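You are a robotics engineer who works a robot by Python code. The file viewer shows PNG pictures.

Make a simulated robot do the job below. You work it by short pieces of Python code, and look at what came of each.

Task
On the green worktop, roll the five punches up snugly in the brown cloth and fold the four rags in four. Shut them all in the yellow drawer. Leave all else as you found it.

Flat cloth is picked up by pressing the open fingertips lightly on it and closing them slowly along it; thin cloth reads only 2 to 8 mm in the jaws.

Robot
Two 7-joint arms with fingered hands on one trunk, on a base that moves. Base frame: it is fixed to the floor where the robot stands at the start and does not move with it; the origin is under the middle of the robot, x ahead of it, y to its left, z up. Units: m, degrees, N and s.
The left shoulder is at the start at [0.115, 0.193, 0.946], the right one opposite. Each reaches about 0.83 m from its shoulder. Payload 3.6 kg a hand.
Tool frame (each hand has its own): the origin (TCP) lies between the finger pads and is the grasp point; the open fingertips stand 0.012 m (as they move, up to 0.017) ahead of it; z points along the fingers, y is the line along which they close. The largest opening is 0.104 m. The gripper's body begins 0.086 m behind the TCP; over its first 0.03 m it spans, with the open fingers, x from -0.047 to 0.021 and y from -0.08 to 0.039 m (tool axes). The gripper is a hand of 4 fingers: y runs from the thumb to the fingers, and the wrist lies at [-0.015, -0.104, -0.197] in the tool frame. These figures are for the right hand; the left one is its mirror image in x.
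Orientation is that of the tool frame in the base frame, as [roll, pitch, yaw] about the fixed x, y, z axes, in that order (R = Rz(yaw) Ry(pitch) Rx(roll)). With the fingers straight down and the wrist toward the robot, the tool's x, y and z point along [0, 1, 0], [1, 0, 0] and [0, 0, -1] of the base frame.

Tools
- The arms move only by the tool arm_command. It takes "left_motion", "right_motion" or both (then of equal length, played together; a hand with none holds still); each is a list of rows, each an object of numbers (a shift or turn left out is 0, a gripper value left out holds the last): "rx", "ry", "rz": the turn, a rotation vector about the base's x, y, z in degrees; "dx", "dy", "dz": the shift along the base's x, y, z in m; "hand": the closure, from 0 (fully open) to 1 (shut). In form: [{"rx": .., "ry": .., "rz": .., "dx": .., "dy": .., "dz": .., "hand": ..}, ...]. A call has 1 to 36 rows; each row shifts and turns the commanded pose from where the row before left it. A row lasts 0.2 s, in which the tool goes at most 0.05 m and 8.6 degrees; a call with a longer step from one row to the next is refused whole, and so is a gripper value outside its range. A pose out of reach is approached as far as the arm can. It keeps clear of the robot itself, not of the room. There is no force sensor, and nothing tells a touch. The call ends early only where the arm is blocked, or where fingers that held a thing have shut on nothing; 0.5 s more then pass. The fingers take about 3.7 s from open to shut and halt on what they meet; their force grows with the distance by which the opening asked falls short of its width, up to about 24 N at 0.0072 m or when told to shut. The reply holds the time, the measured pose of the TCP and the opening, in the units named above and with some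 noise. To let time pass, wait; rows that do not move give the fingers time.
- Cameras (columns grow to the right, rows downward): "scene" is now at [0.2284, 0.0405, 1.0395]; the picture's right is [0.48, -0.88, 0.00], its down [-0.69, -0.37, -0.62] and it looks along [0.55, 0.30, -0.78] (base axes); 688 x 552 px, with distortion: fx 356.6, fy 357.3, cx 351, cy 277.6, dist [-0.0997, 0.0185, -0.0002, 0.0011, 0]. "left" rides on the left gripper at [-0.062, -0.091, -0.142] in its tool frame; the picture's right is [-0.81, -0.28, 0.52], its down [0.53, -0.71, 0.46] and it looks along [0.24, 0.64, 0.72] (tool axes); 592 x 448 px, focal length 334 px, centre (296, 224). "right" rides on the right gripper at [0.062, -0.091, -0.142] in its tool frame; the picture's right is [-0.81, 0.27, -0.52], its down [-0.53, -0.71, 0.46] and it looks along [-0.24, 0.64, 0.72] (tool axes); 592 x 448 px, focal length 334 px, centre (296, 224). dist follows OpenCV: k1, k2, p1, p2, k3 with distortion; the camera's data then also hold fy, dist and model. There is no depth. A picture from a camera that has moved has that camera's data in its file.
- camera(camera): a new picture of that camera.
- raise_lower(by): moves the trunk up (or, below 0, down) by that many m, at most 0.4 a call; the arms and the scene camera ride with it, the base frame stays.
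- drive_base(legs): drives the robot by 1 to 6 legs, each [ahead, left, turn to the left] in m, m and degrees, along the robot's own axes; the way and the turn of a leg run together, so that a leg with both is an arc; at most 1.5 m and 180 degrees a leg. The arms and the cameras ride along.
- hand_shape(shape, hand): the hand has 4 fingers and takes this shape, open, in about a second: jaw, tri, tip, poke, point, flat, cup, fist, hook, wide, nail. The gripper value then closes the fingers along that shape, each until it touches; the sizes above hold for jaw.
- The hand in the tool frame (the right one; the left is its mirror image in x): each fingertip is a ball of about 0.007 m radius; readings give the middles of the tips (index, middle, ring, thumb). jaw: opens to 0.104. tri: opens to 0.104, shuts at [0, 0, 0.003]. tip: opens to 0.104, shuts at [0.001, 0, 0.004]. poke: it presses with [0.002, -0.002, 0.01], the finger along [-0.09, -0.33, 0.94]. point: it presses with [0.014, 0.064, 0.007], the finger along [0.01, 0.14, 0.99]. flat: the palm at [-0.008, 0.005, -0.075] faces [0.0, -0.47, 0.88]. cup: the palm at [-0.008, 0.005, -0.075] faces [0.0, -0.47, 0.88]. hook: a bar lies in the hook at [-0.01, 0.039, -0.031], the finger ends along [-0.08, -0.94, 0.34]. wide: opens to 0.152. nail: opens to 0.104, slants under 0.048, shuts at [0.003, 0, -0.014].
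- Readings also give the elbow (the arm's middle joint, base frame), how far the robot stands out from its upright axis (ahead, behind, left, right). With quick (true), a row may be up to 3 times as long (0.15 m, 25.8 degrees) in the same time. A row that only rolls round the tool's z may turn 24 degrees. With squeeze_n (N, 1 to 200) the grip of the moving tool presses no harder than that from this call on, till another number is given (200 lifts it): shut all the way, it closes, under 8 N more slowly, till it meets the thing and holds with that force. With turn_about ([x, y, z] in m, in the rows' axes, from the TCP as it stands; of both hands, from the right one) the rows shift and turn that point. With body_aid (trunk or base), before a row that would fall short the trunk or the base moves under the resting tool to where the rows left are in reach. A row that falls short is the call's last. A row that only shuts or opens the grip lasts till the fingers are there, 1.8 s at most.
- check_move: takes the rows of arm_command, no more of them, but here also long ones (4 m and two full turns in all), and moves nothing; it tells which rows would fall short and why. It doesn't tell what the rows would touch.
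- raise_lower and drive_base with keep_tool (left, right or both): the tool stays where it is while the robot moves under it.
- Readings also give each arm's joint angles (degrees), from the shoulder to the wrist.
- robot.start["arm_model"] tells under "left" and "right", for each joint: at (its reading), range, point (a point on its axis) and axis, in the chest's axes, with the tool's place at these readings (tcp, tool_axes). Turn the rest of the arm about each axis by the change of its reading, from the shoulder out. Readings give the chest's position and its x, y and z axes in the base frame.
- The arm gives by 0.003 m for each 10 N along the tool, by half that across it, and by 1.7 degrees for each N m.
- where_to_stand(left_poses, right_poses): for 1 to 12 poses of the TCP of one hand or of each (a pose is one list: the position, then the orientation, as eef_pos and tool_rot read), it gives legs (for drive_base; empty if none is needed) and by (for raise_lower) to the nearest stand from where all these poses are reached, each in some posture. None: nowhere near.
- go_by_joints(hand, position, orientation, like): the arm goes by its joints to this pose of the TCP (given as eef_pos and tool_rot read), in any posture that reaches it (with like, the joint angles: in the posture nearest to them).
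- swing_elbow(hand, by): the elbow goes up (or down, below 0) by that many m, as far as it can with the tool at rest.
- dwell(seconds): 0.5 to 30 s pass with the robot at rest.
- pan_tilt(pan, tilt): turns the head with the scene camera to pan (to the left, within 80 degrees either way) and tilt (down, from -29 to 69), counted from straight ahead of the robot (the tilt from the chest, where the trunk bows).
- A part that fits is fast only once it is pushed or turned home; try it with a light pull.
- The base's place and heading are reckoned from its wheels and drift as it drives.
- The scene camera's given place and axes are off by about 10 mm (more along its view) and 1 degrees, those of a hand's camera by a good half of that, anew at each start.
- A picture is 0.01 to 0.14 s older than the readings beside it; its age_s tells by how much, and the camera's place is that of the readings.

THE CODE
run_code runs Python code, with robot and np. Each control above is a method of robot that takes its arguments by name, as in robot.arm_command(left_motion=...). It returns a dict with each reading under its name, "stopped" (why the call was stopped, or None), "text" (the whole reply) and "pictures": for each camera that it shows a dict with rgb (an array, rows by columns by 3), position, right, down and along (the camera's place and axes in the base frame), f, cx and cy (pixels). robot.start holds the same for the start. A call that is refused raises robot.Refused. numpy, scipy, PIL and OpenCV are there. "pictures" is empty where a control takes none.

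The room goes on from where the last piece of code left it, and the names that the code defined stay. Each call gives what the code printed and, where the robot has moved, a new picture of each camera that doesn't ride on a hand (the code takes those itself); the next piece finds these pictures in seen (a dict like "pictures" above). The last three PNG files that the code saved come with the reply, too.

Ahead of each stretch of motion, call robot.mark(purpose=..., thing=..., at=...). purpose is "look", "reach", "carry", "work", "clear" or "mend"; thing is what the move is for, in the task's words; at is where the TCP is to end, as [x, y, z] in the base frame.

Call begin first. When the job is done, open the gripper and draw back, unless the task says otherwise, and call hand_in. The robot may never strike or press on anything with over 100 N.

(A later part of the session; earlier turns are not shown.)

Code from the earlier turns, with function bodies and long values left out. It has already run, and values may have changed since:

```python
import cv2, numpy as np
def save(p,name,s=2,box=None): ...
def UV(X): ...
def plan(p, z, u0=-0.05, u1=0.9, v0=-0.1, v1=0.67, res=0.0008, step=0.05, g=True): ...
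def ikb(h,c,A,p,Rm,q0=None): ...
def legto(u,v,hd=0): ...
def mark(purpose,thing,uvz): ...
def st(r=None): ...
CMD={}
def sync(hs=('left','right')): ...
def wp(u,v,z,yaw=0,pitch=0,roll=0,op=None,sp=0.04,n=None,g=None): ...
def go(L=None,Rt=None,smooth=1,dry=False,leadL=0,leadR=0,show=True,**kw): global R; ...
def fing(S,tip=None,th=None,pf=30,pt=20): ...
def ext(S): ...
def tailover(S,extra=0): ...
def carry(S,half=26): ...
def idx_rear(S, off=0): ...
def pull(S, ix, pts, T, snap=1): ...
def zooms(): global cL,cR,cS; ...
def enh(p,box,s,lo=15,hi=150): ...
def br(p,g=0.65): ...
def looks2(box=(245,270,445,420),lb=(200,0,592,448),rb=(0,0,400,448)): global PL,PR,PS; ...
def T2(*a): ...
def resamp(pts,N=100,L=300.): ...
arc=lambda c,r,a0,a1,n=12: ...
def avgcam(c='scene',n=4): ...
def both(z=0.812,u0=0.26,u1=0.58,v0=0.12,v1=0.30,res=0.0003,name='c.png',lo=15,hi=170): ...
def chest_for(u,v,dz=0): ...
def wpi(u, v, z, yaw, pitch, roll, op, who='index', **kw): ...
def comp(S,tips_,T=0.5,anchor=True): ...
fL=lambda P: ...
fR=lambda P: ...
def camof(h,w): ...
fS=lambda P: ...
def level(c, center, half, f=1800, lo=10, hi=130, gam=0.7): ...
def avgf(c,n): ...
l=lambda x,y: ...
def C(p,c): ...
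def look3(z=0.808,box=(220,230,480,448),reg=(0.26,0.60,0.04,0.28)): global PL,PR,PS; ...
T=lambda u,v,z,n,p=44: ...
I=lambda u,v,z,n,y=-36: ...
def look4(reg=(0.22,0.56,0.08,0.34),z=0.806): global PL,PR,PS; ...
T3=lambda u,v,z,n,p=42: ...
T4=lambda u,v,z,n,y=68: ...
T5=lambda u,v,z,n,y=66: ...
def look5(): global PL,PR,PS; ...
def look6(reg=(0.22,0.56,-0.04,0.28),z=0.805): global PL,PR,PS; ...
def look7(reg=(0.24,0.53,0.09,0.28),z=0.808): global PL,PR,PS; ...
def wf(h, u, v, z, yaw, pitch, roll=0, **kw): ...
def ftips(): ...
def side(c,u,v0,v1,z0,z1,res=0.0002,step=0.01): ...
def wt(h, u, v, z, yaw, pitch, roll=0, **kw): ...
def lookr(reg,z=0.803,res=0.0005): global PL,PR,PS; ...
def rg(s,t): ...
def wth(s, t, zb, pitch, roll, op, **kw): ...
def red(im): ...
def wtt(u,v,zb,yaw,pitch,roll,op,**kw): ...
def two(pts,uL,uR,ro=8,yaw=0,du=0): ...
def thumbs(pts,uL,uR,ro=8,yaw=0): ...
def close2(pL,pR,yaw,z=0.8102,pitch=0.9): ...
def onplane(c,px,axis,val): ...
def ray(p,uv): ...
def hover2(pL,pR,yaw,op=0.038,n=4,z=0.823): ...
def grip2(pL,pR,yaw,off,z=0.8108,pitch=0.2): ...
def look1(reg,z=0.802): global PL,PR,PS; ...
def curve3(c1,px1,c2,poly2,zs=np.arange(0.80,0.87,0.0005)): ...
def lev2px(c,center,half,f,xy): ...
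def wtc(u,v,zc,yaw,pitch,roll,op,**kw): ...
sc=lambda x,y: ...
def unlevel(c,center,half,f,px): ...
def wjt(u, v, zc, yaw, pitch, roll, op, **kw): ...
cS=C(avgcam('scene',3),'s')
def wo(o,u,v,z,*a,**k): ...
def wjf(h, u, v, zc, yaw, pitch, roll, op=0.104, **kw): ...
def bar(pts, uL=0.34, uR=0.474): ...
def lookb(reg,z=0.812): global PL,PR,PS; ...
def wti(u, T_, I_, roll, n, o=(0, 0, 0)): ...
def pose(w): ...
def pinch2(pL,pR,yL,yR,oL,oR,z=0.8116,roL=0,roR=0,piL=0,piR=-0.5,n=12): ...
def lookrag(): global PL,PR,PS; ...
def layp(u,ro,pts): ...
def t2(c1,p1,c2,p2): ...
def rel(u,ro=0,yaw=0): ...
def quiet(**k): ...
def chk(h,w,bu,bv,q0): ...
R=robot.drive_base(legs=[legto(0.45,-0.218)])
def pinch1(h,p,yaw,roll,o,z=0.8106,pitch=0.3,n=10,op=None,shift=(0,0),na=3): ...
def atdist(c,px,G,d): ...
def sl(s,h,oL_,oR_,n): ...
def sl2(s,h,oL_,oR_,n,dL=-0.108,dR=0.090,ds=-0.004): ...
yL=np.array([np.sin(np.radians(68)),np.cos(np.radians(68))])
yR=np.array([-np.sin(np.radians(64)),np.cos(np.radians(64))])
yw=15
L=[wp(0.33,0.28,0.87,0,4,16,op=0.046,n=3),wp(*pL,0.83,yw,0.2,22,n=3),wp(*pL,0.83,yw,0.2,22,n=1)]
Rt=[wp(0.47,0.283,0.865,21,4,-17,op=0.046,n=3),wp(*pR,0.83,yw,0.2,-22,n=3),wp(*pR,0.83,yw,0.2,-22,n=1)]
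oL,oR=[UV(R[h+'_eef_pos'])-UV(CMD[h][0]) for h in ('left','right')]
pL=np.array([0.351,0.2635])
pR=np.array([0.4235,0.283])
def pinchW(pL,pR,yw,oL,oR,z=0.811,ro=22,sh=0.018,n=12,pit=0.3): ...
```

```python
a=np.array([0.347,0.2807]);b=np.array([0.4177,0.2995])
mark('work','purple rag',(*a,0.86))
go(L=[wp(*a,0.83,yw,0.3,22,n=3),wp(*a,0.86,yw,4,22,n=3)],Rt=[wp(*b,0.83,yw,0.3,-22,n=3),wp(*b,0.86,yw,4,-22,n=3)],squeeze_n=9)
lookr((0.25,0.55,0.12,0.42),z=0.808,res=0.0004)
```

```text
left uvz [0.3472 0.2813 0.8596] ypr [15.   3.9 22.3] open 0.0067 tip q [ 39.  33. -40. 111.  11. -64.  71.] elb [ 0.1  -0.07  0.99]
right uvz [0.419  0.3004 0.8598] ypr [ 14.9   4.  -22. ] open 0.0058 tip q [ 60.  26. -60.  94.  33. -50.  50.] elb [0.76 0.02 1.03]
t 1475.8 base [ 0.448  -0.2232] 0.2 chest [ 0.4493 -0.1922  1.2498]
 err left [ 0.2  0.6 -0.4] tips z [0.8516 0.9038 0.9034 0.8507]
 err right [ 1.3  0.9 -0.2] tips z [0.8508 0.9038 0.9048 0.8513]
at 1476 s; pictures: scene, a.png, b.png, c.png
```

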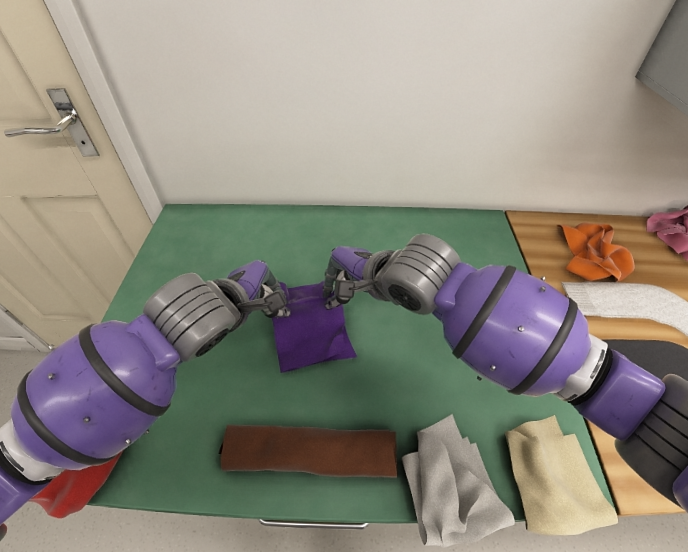

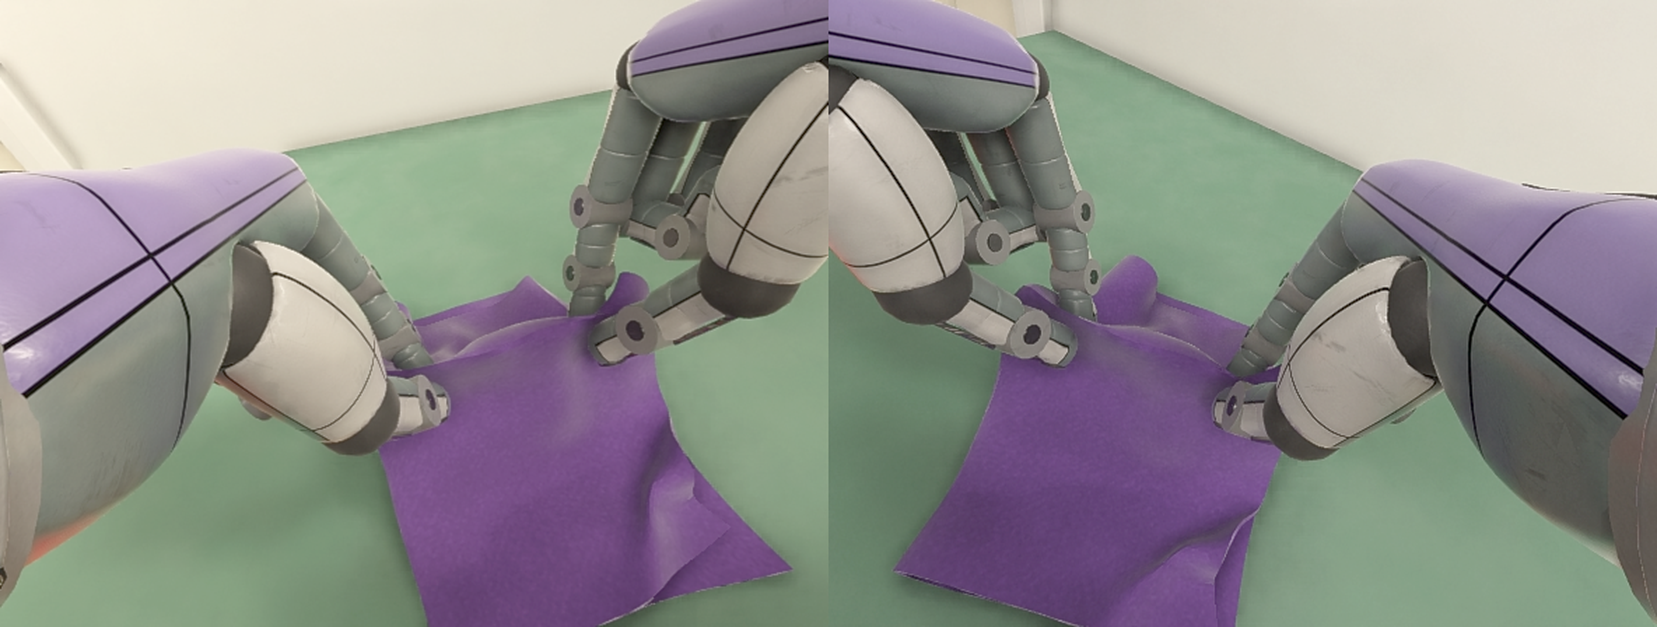

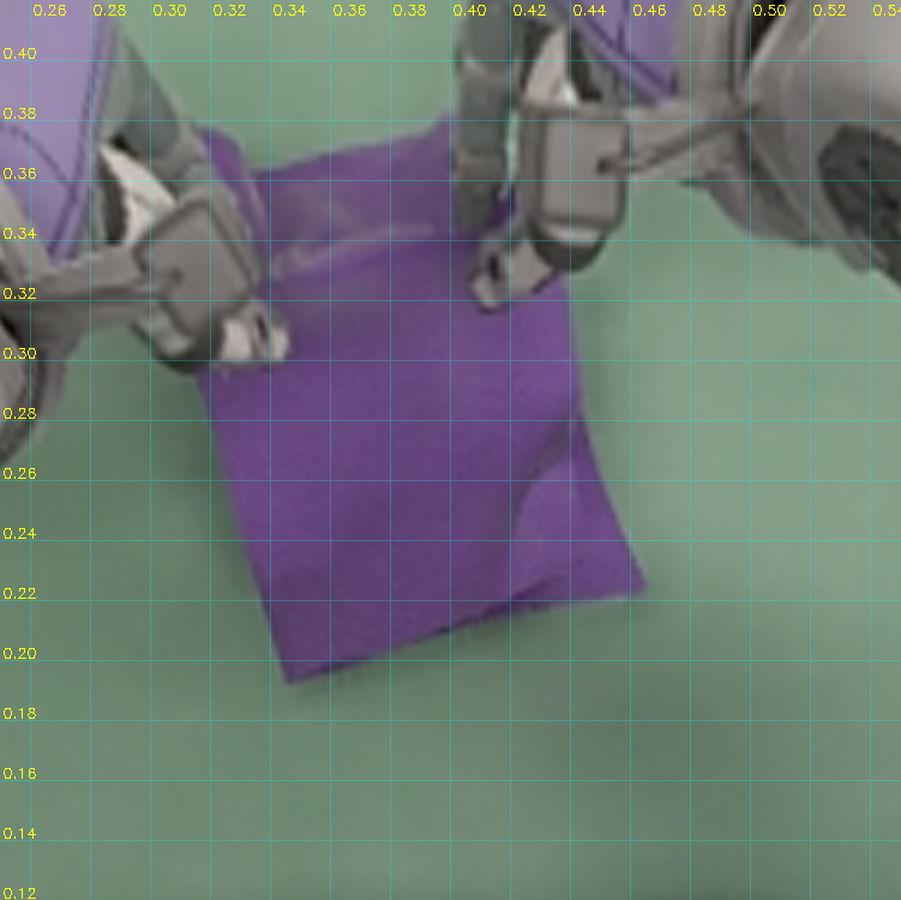

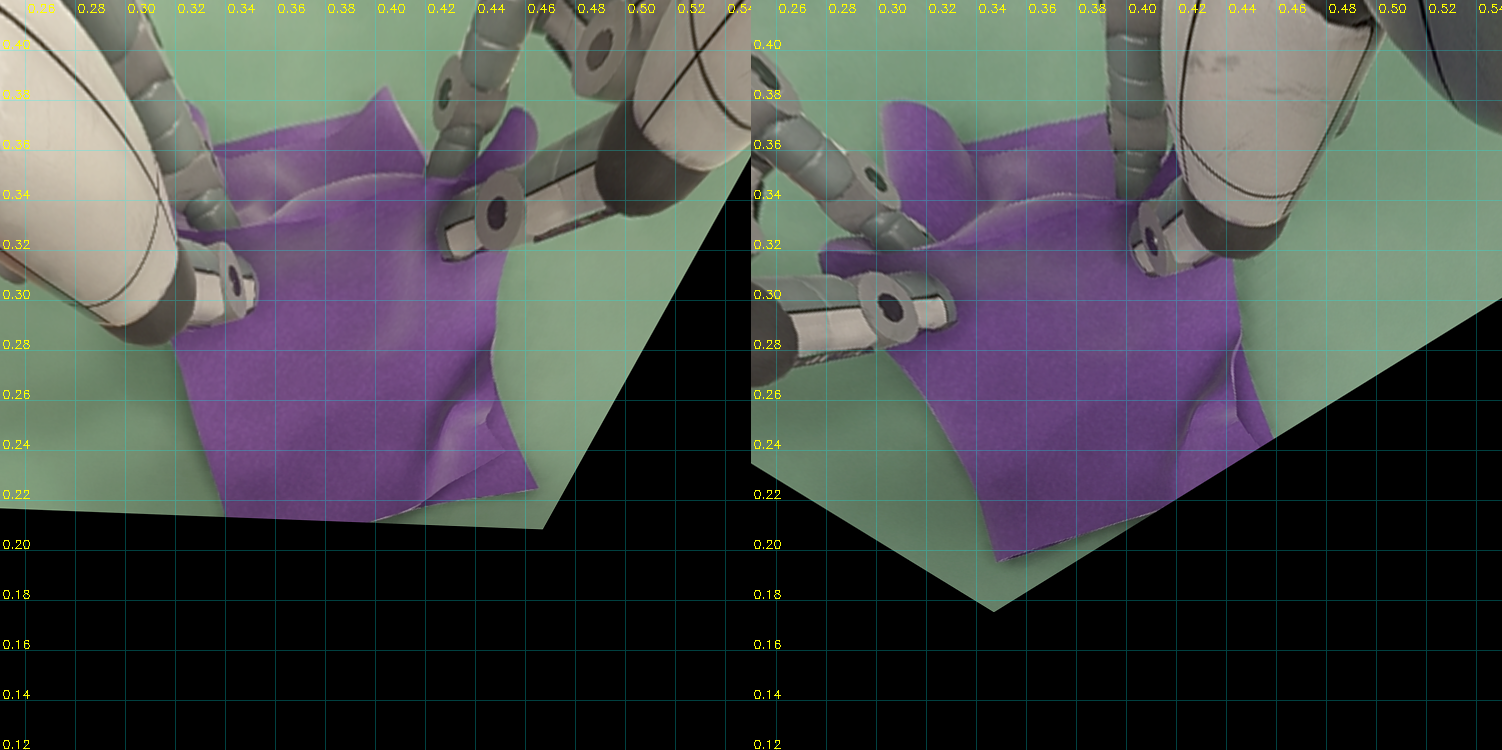

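```python
PL,PR=avgcam('left',4),avgcam('right',4)
save(br(PL,0.7)['rgb'],'a.png',5,(330,170,592,448))
save(br(PR,0.7)['rgb'],'c.png',4,(20,160,360,448))
```

```text
at 1476 s; pictures: a.png, c.png
```

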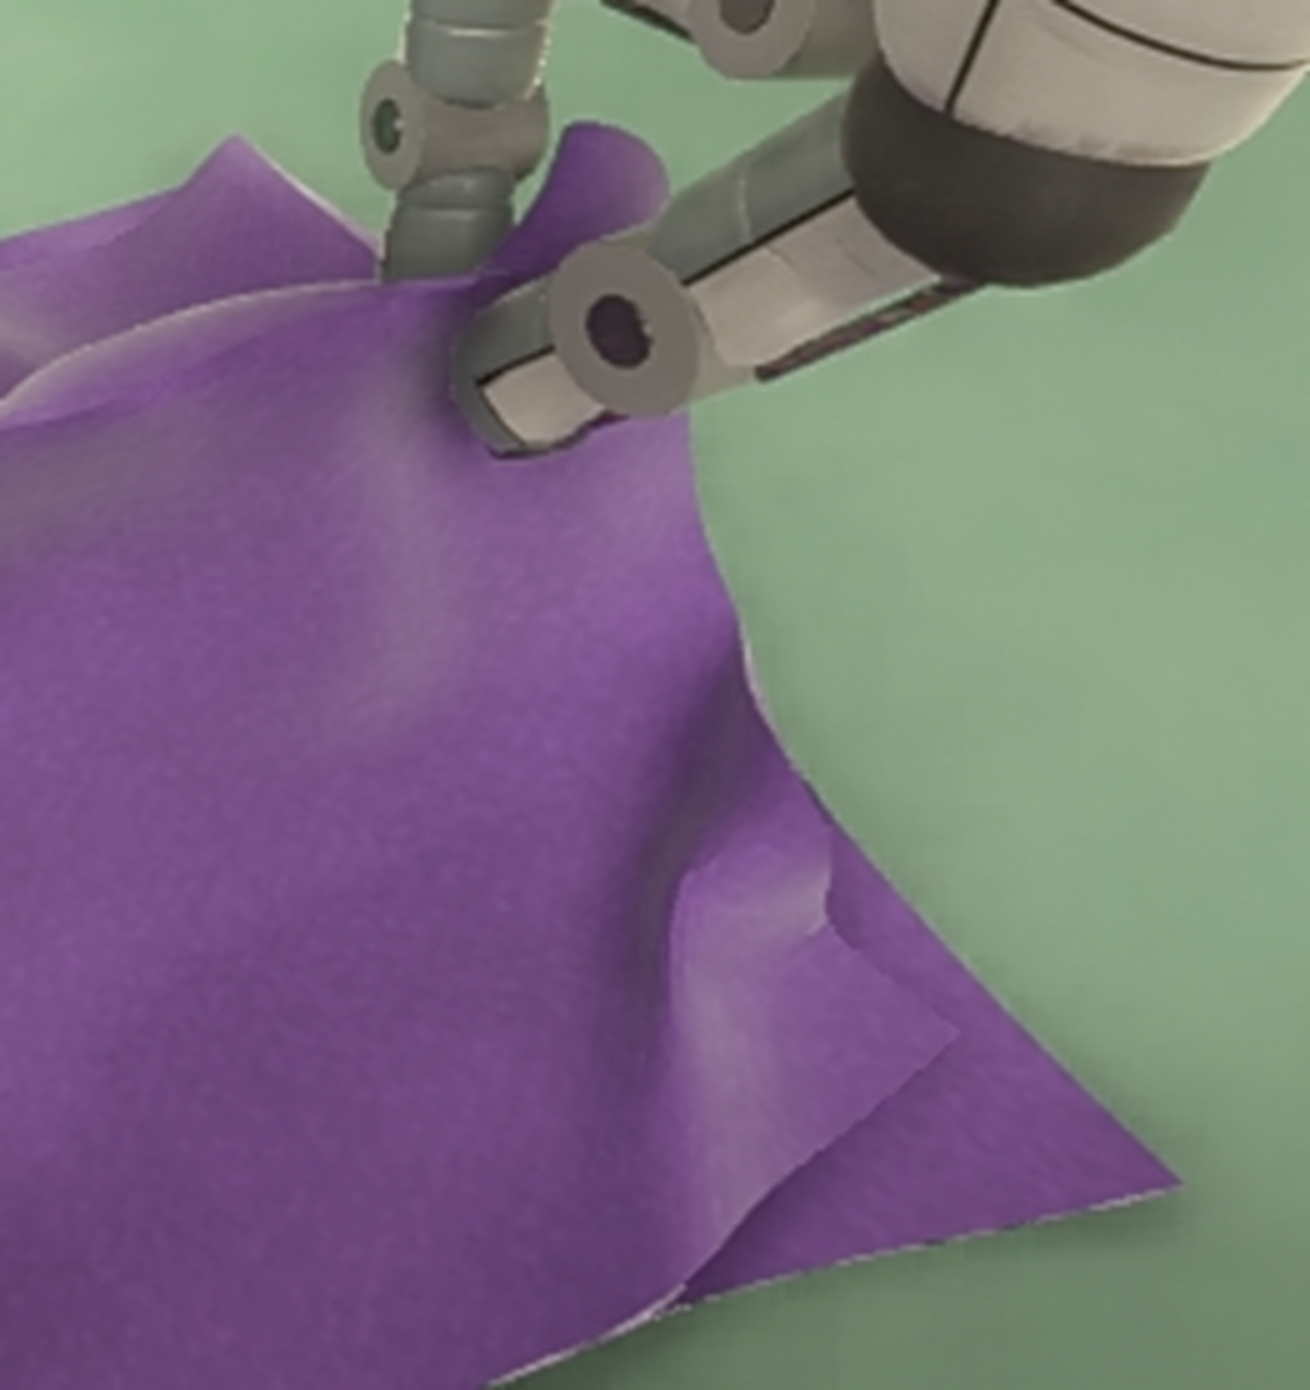

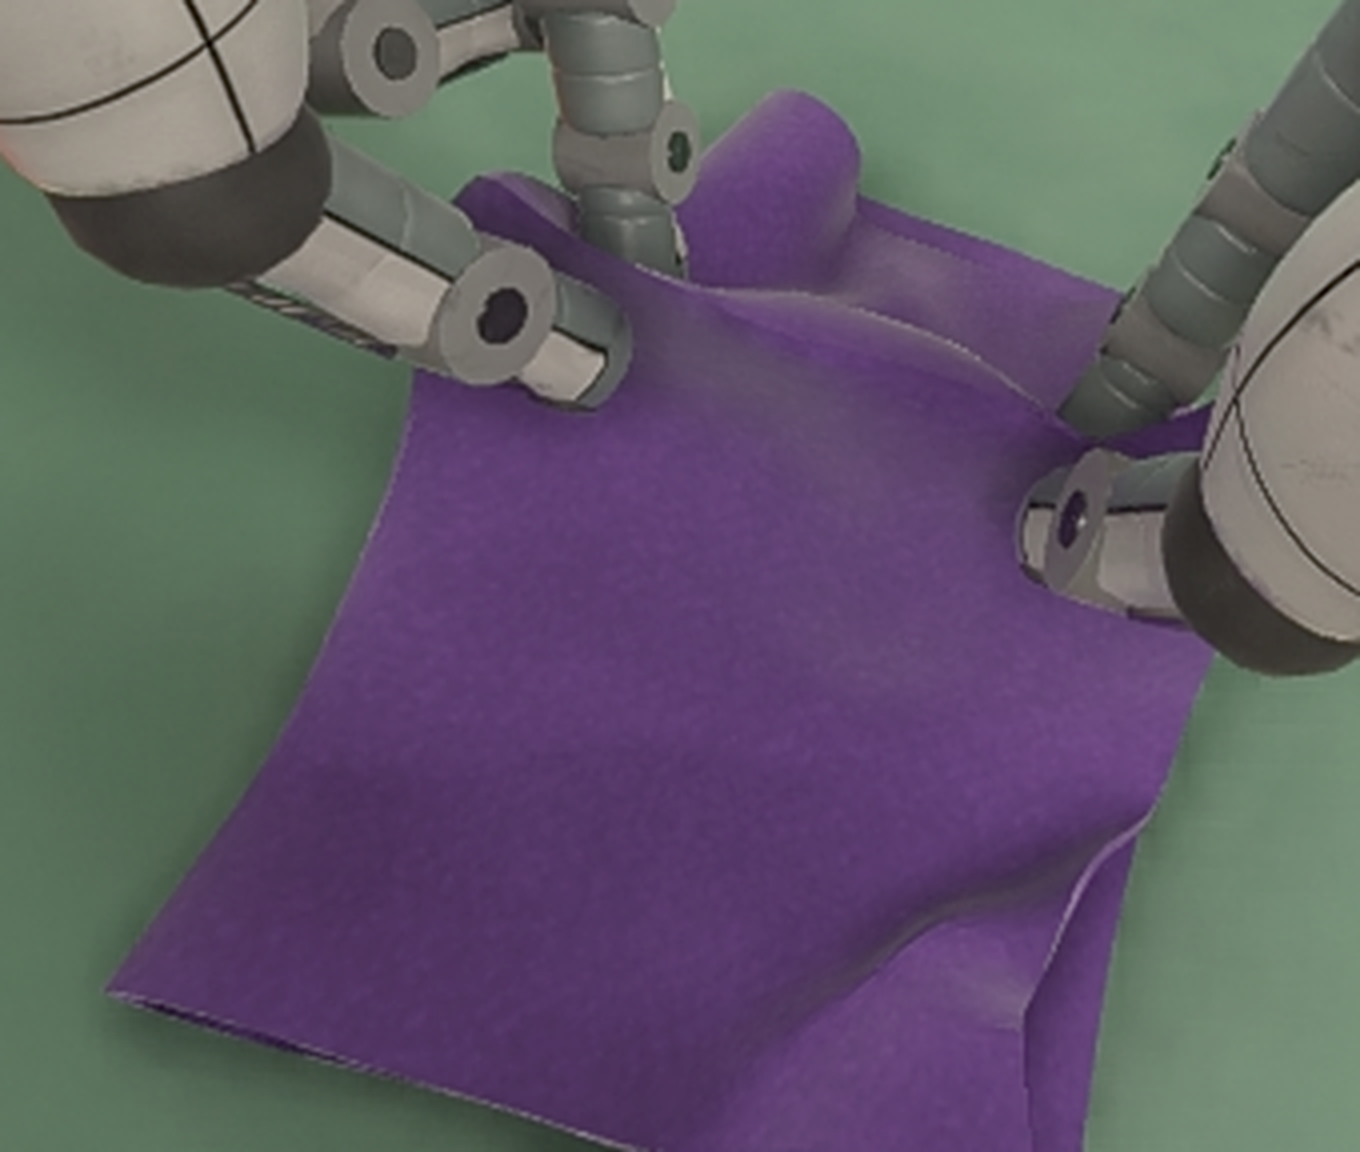

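```python
go(L=[wp(*a,0.888,yw,10,22,n=4)],Rt=[wp(*b,0.888,yw,10,-22,n=4)],squeeze_n=9)
lookr((0.25,0.55,0.12,0.42),z=0.804,res=0.0004)
```

```text
left uvz [0.3473 0.2809 0.8883] ypr [15. 10. 22.] open 0.0067 tip q [ 39.  35. -41. 117.   5. -66.  73.] elb [ 0.09 -0.07  1.  ]
right uvz [0.4191 0.2999 0.888 ] ypr [ 14.9   9.8 -22.1] open 0.0058 tip q [ 58.  28. -58. 100.  27. -50.  53.] elb [0.77 0.02 1.02]
t 1477.1 base [ 0.448  -0.2232] 0.2 chest [ 0.4493 -0.1923  1.2501]
 err left [0.3 0.2 0.3] tips z [0.8811 0.9318 0.9312 0.8786]
 err right [1.4 0.4 0. ] tips z [0.8797 0.931  0.9318 0.8786]
at 1477 s; pictures: scene, a.png, b.png, c.png
```

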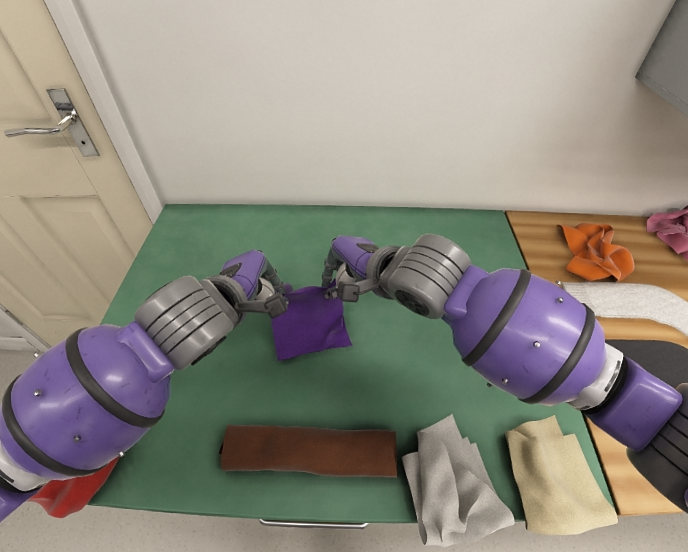

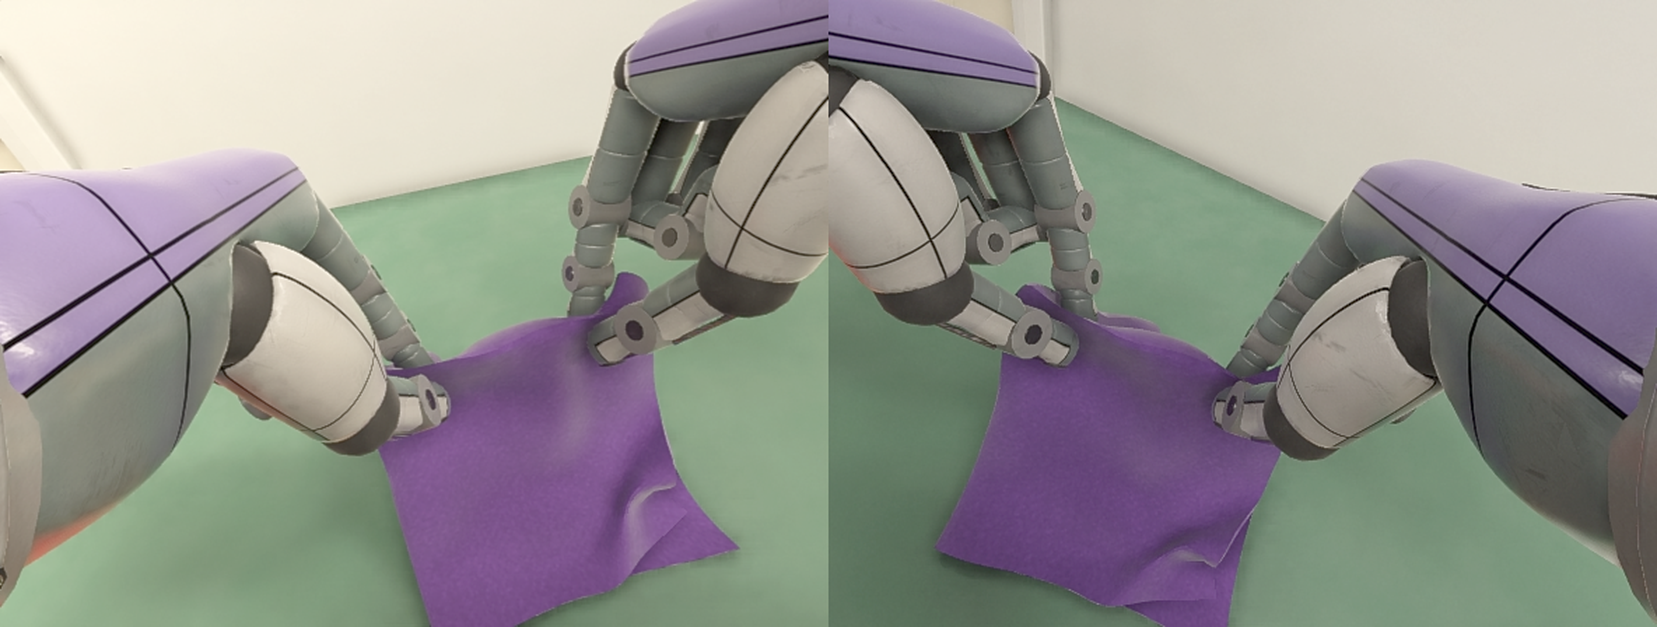

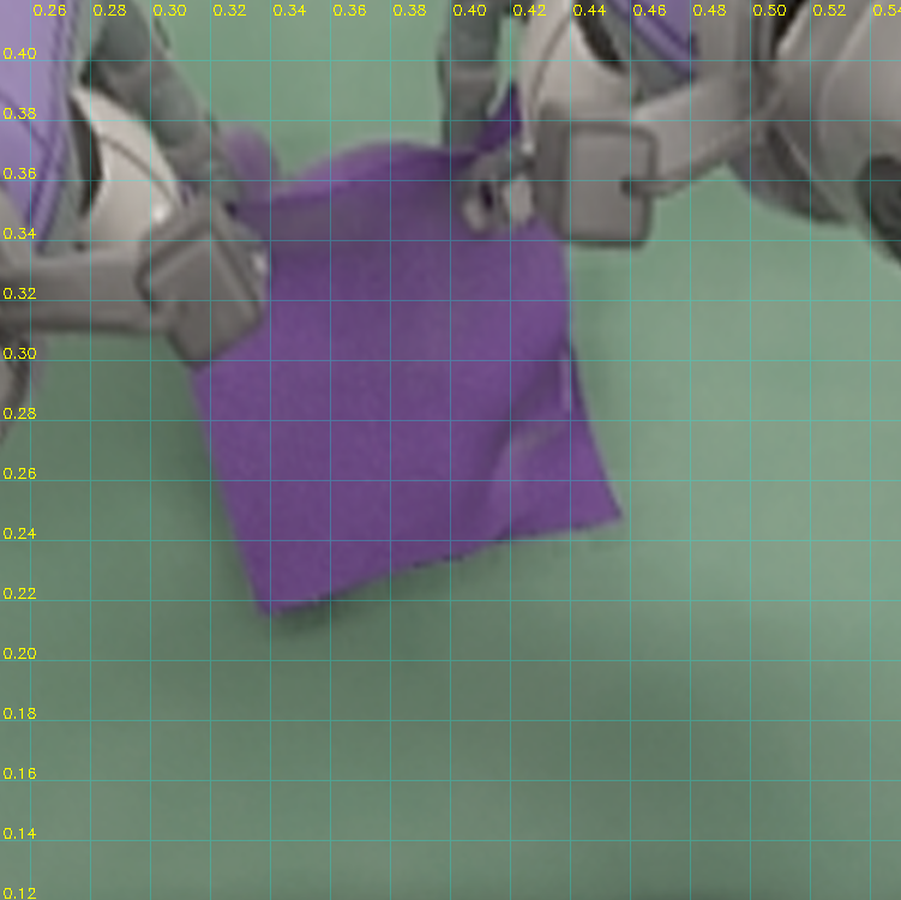

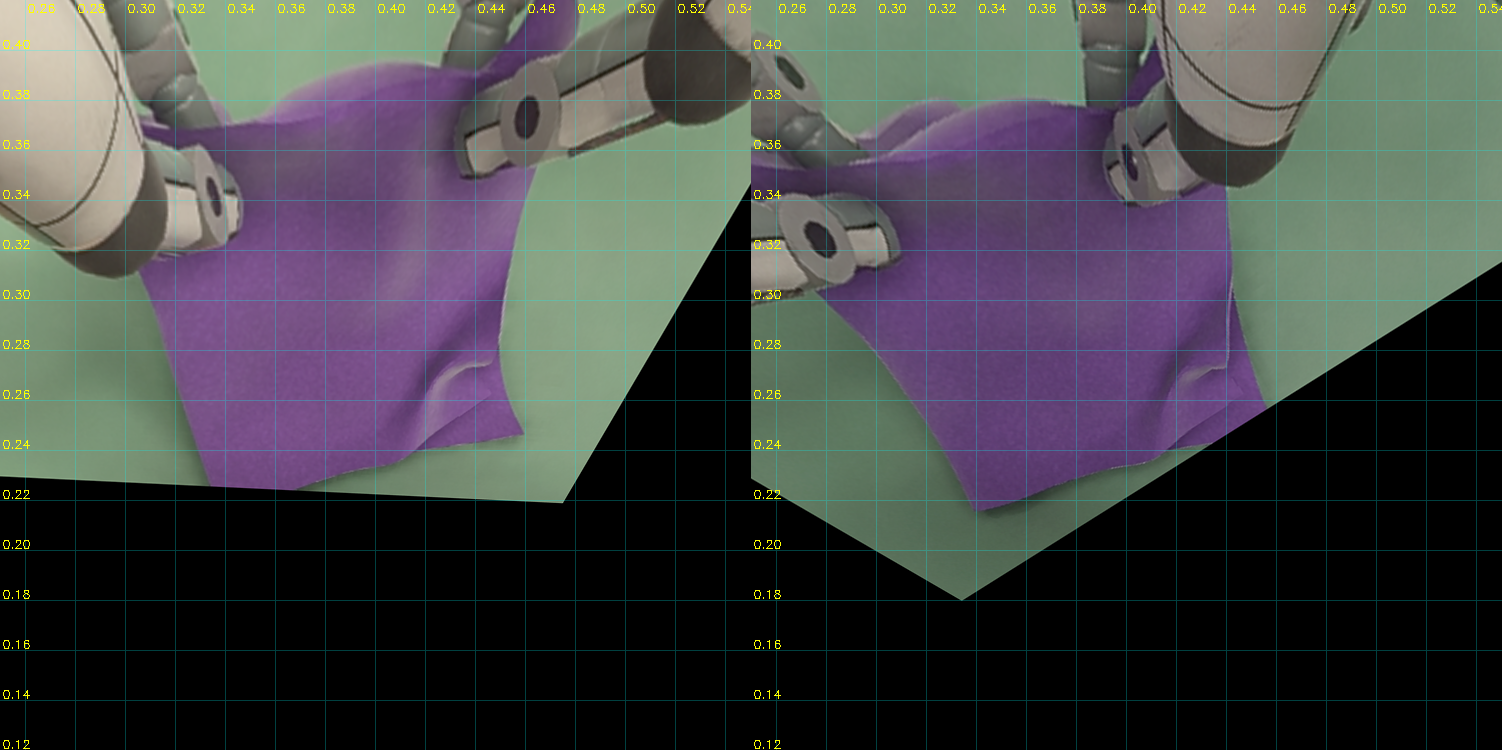

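```python
def pair(c,z,yw,pit,n,ro=22,hs=0.0368):
    l=np.array([np.cos(np.radians(yw)),np.sin(np.radians(yw))]);c=np.array(c)
    return wp(*(c-hs*l),z,yw,pit,ro,n=n),wp(*(c+hs*l),z,yw,pit,-ro,n=n)
def gop(ps,**k): return go(L=[p[0] for p in ps],Rt=[p[1] for p in ps],**k)
def qp(ps): return quiet(L=[p[0] for p in ps],Rt=[p[1] for p in ps])
cc=(a+b)/2;print(np.linalg.norm(a-b)/2)
mark('carry','purple rag',(0.34,0.275,0.935))
gop([pair(cc,0.915,15,16,3),pair(cc+[-0.005,-0.008],0.935,10,22,3)],squeeze_n=9)
PS,PL,PR=avgcam('scene',3),avgcam('left',2),avgcam('right',2);zooms()
save(np.hstack([br(PL)['rgb'],br(PR)['rgb']]),'a.png',1.4)
save(br(PS)['rgb'],'c.png',6,(240,230,400,380))
```

```text
0.03657844310519519
left uvz [0.3407 0.2758 0.9352] ypr [ 9.9 22.  22.1] open 0.0067 tip q [ 35.  40. -39. 125.  -2. -59.  72.] elb [ 0.07 -0.09  1.01]
right uvz [0.4147 0.289  0.9347] ypr [ 10.   21.8 -21.9] open 0.0058 tip q [ 50.  28. -53. 112.   7. -53.  60.] elb [ 0.76 -0.01  1.  ]
t 1479.0 base [ 0.448  -0.2232] 0.2 chest [ 0.4493 -0.1924  1.2501]
 err left [-0.4  0.1  0.2] tips z [0.9294 0.9752 0.9741 0.9241]
 err right [ 1.1  0.5 -0.3] tips z [0.9279 0.9743 0.9749 0.9236]
at 1479 s; pictures: scene, a.png, c.png
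```

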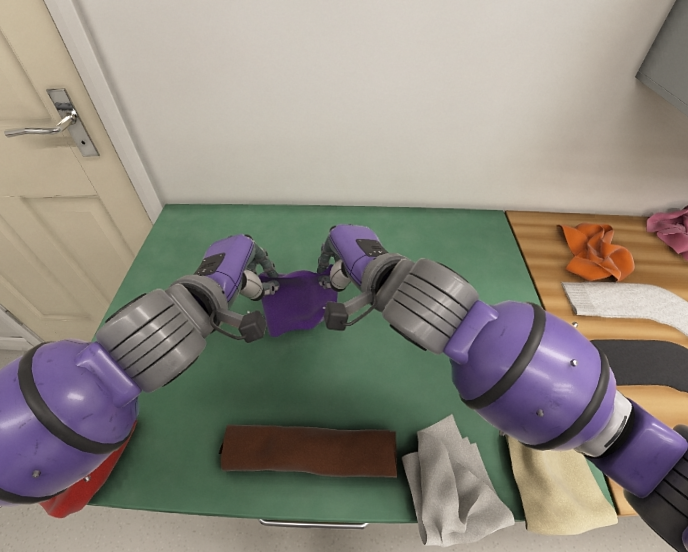

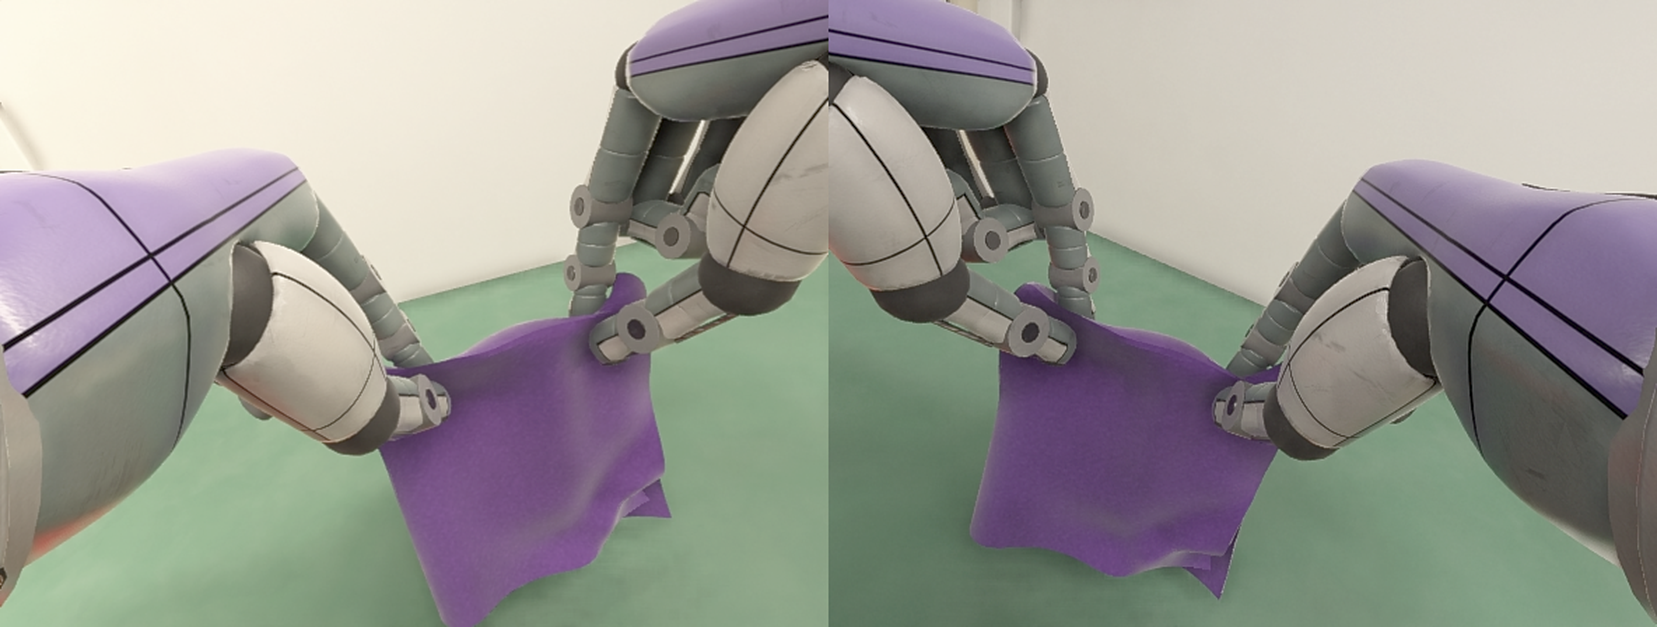

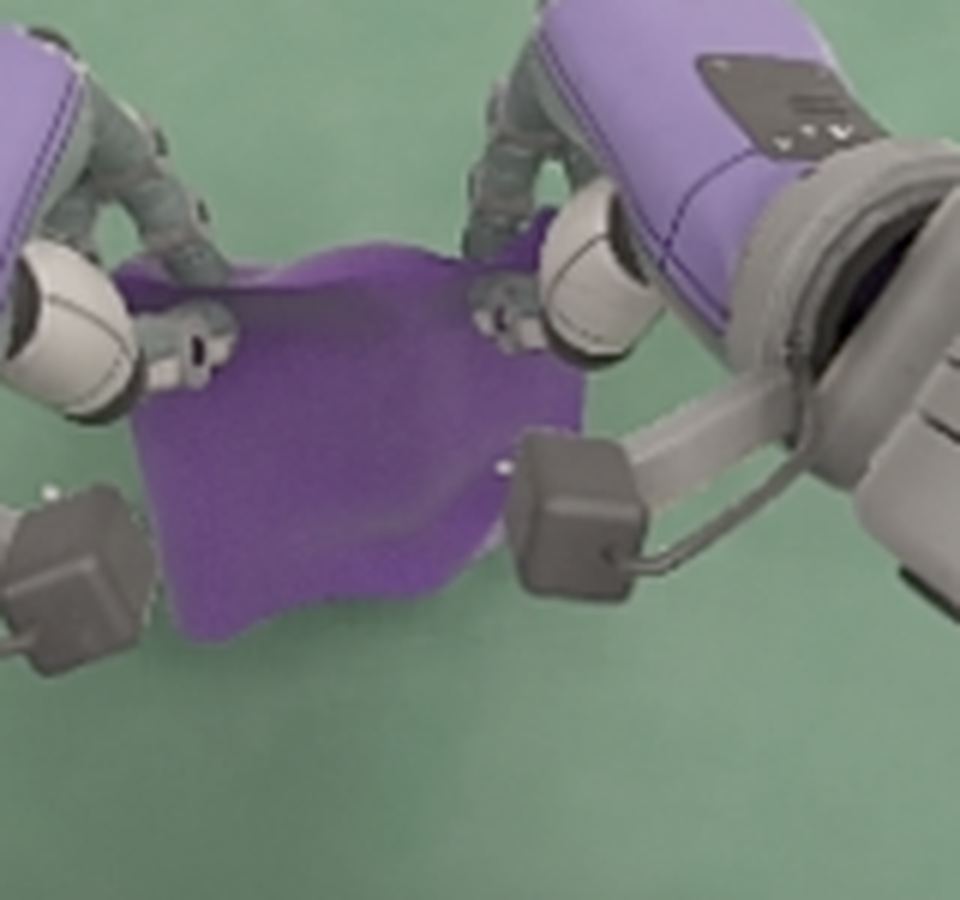

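```python
lay=[(0.152,0.935,34),(0.125,0.915,42),(0.095,0.90,46),(0.058,0.884,50),(0.024,0.858,54),(0.0,0.832,58),(-0.012,0.817,60),(-0.06,0.83,58)]
ps=[pair((0.206,v),z,0,p,3,ro=20) for v,z,p in lay]
r=robot.where_to_stand(left_poses=[pose(p[0]) for p in ps],right_poses=[pose(p[1]) for p in ps]);print(r['text'][:500])
qL=np.array(R['left_joint angles'],float);qR=np.array(R['right_joint angles'],float)
for bv in (-0.36,-0.42,-0.48):
    print(bv)
    for i in (0,4,6,7):
        for h,k,q0 in (('left',0,qL),('right',1,qR)):
            q,e,pts=ikb(h,*chest_for(0.21,bv),ps[i][k]['p'],ps[i][k]['R'],q0)
            print('  ',i,h,np.round(q),round(e,1),'elb',np.round(UV(pts[3]),2),'wr',np.round(UV(pts[5]),2))
```

```text
legs: [[-0.15, 0.15, 0.0]]
by: 0.0
-0.36
   0 left [ 30.  27. -37. 118. -14. -45.  59.] 0.0 elb [-0.11 -0.24  0.96] wr [ 0.09 -0.04  1.03]
   0 right [ 31.  26. -39. 118. -16. -46.  61.] 0.0 elb [ 0.52 -0.24  0.96] wr [ 0.32 -0.04  1.03]
   4 left [ 20.  39. -65. 110. -90. -52. 123.] 0.0 elb [-0.16 -0.3   0.98] wr [ 0.09 -0.18  0.88]
   4 right [ 20.  37. -65. 110. -90. -53. 122.] 0.0 elb [ 0.57 -0.3   0.98] wr [ 0.32 -0.18  0.88]
   6 left [  24.   36.  -78.   97. -102.  -67.  135.] 0.0 elb [-0.14 -0.29  0.98] wr [ 0.09 -0.22  0.82]
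   6 right [  24.   35.  -78.   97. -102.  -67.  134.] 0.0 elb [ 0.56 -0.29  0.97] wr [ 0.32 -0.22  0.82]
   7 left [  17.   39.  -78.  104. -104.  -68.  130.] 0.0 elb [-0.16 -0.32  0.98] wr [ 0.09 -0.27  0.84]
   7 right [  17.   38.  -77.  104. -104.  -68.  129.] 0.0 elb [ 0.57 -0.32  0.98] wr [ 0.32 -0.27  0.84]
-0.42
   0 left [ 41.  25. -40. 107.  -9. -41.  60.] 0.0 elb [-0.1  -0.25  0.98] wr [ 0.09 -0.04  1.03]
   0 right [ 41.  25. -41. 106. -11. -42.  62.] 0.0 elb [ 0.52 -0.25  0.98] wr [ 0.32 -0.04  1.03]
   4 left [ 25.  35. -60. 104. -87. -45. 124.] 0.0 elb [-0.14 -0.33  0.98] wr [ 0.09 -0.18  0.88]
   4 right [ 25.  34. -60. 104. -86. -46. 123.] 0.0 elb [ 0.56 -0.33  0.97] wr [ 0.32 -0.18  0.88]
   6 left [ 31.  34. -77.  92. -97. -63. 137.] 0.0 elb [-0.13 -0.32  0.98] wr [ 0.09 -0.22  0.82]
   6 right [ 30.  33. -77.  92. -97. -63. 136.] 0.0 elb [ 0.55 -0.31  0.97] wr [ 0.32 -0.22  0.82]
   7 left [ 23.  38. -75. 102. -98. -63. 132.] 0.0 elb [-0.15 -0.35  0.98] wr [ 0.09 -0.27  0.84]
   7 right [ 23.  36. -75. 101. -98. -63. 130.] 0.0 elb [ 0.57 -0.35  0.98] wr [ 0.32 -0.27  0.84]
-0.48
   0 left [ 51.  23. -43.  93.  -5. -36.  61.] 0.0 elb [-0.09 -0.27  1.  ] wr [ 0.09 -0.04  1.03]
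   0 right [ 51.  23. -44.  93.  -7. -37.  62.] 0.0 elb [ 0.5  -0.26  1.  ] wr [ 0.32 -0.04  1.03]
   4 left [ 32.  31. -57.  96. -85. -39. 126.] 0.0 elb [-0.12 -0.36  0.97] wr [ 0.09 -0.18  0.88]
   4 right [ 32.  30. -57.  96. -84. -40. 125.] 0.0 elb [ 0.54 -0.36  0.97] wr [ 0.32 -0.18  0.88]
   6 left [ 38.  32. -77.  85. -94. -59. 141.] 0.0 elb [-0.12 -0.34  0.98] wr [ 0.09 -0.22  0.82]
   6 right [ 38.  30. -76.  85. -94. -59. 140.] 0.0 elb [ 0.54 -0.34  0.97] wr [ 0.32 -0.22  0.82]
   7 left [ 30.  35. -73.  97. -94. -58. 134.] 0.0 elb [-0.14 -0.38  0.98] wr [ 0.09 -0.27  0.84]
   7 right [ 30.  34. -73.  96. -94. -58. 133.] 0.0 elb [ 0.56 -0.38  0.97] wr [ 0.32 -0.27  0.84]
at 1479 s; pictures: scene
```

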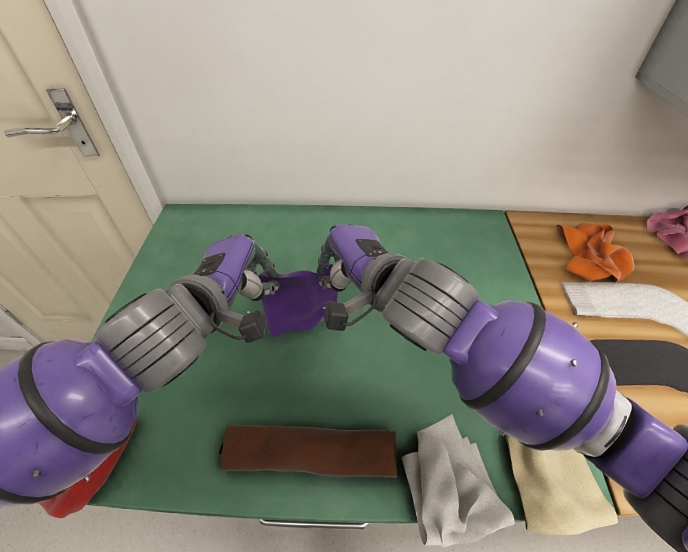

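```python
mark('carry','purple rag',(0.17,0.16,0.94))
gop([pair((0.379,0.315),0.94,0,32,4,ro=21)],squeeze_n=9,show=False)
R=robot.drive_base(legs=[legto(0.275,-0.38)]);sync();st()
PS,PL,PR=avgcam('scene',3),avgcam('left',2),avgcam('right',2);zooms()
save(np.hstack([br(PL)['rgb'],br(PR)['rgb']]),'a.png',1.4)
save(plan(br(cS),0.806,-0.04,0.5,-0.05,0.36,res=0.0005,step=0.02),'b.png',1)
```

```text
left uvz [0.1734 0.1619 0.939 ] ypr [-0.6 32.  20.9] open 0.0067 tip q [ 38.  42. -40. 116.  -4. -39.  68.] elb [-0.11 -0.23  1.01]
right uvz [0.2486 0.1619 0.9393] ypr [ -0.7  31.9 -21.1] open 0.0058 tip q [ 44.  20. -50. 110. -17. -52.  68.] elb [ 0.56 -0.19  0.98]
t 1483.9 base [ 0.2764 -0.3775] -0.1 chest [ 0.2764 -0.3462  1.2501]
at 1485 s; pictures: scene, a.png, b.png
```

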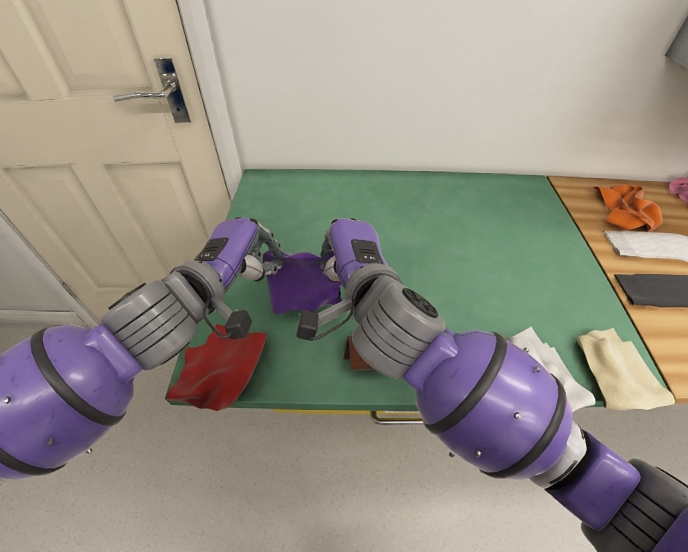

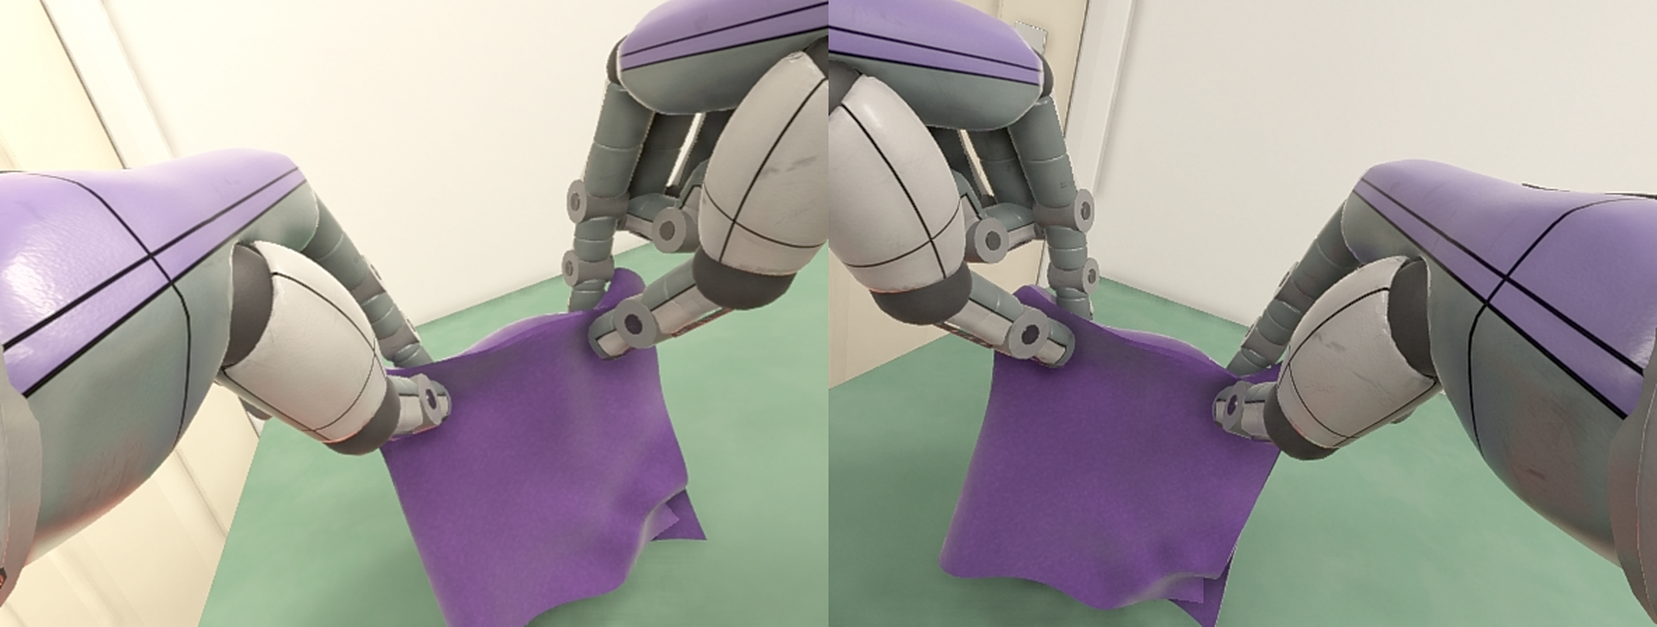

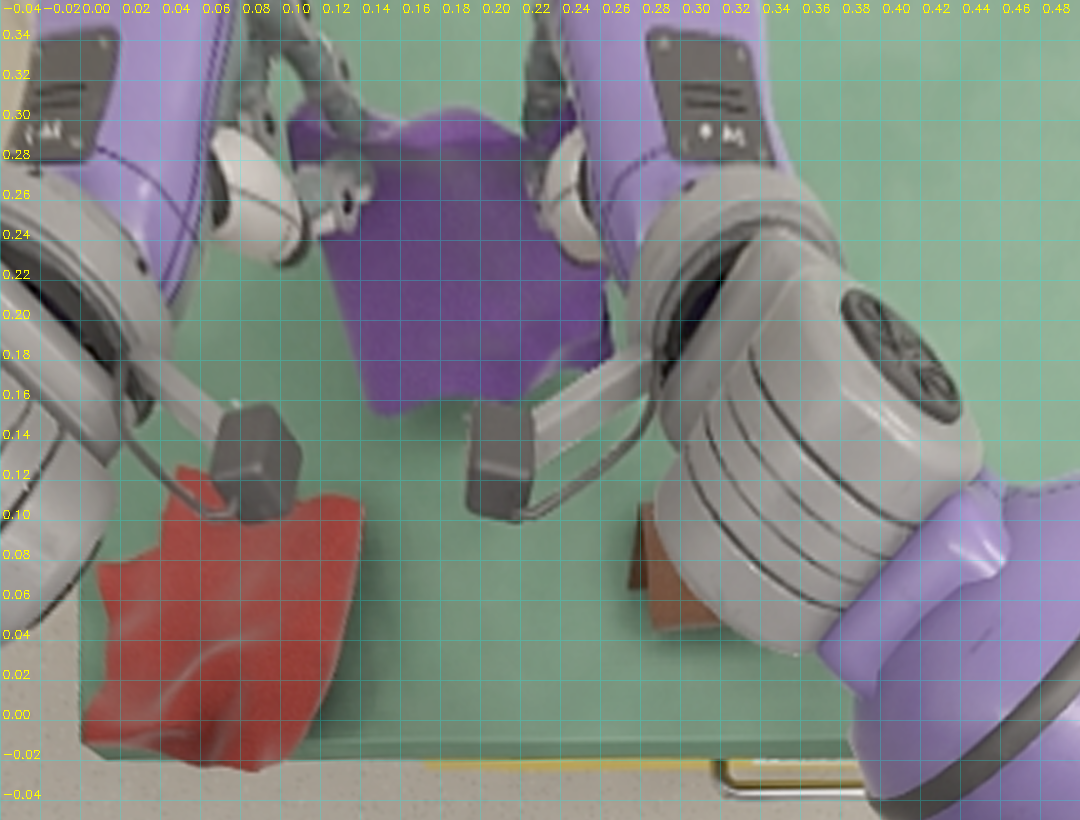

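```python
lay=[(0.148,0.928,37,2),(0.122,0.912,42,2),(0.092,0.897,46,2),(0.057,0.880,50,2),(0.024,0.856,54,2),(0.0,0.832,58,2),(-0.012,0.818,61,2)]
ps=[pair((0.209,v),z,0,p,n,ro=20) for v,z,p,n in lay]
print(qp(ps))
mark('carry','purple rag',(0.172,-0.012,0.818))
gop(ps,squeeze_n=9)
lookrag()
```

```text
(True, 'rows 14 in reach\n')
left uvz [ 0.1715 -0.0121  0.8183] ypr [-0.2 60.8 19.8] open 0.0067 tip q [-10.  14. -15.  97.   7.  35.   7.] elb [ 0.02 -0.46  0.96]
right uvz [ 0.2448 -0.0128  0.8181] ypr [  0.3  60.9 -19.6] open 0.0058 tip q [  14.   20.  -61.   91. -115.  -53.  133.] elb [ 0.55 -0.35  0.94]
t 1489.5 base [ 0.2759 -0.3779] -0.1 chest [ 0.2752 -0.3473  1.2501]
 err left [-0.7 -0.1  0.3] tips z [0.8166 0.835  0.8332 0.8034]
 err right [-1.  -0.8  0.1] tips z [0.8157 0.834  0.8341 0.8027]
at 1490 s; pictures: scene, a.png, b.png
```

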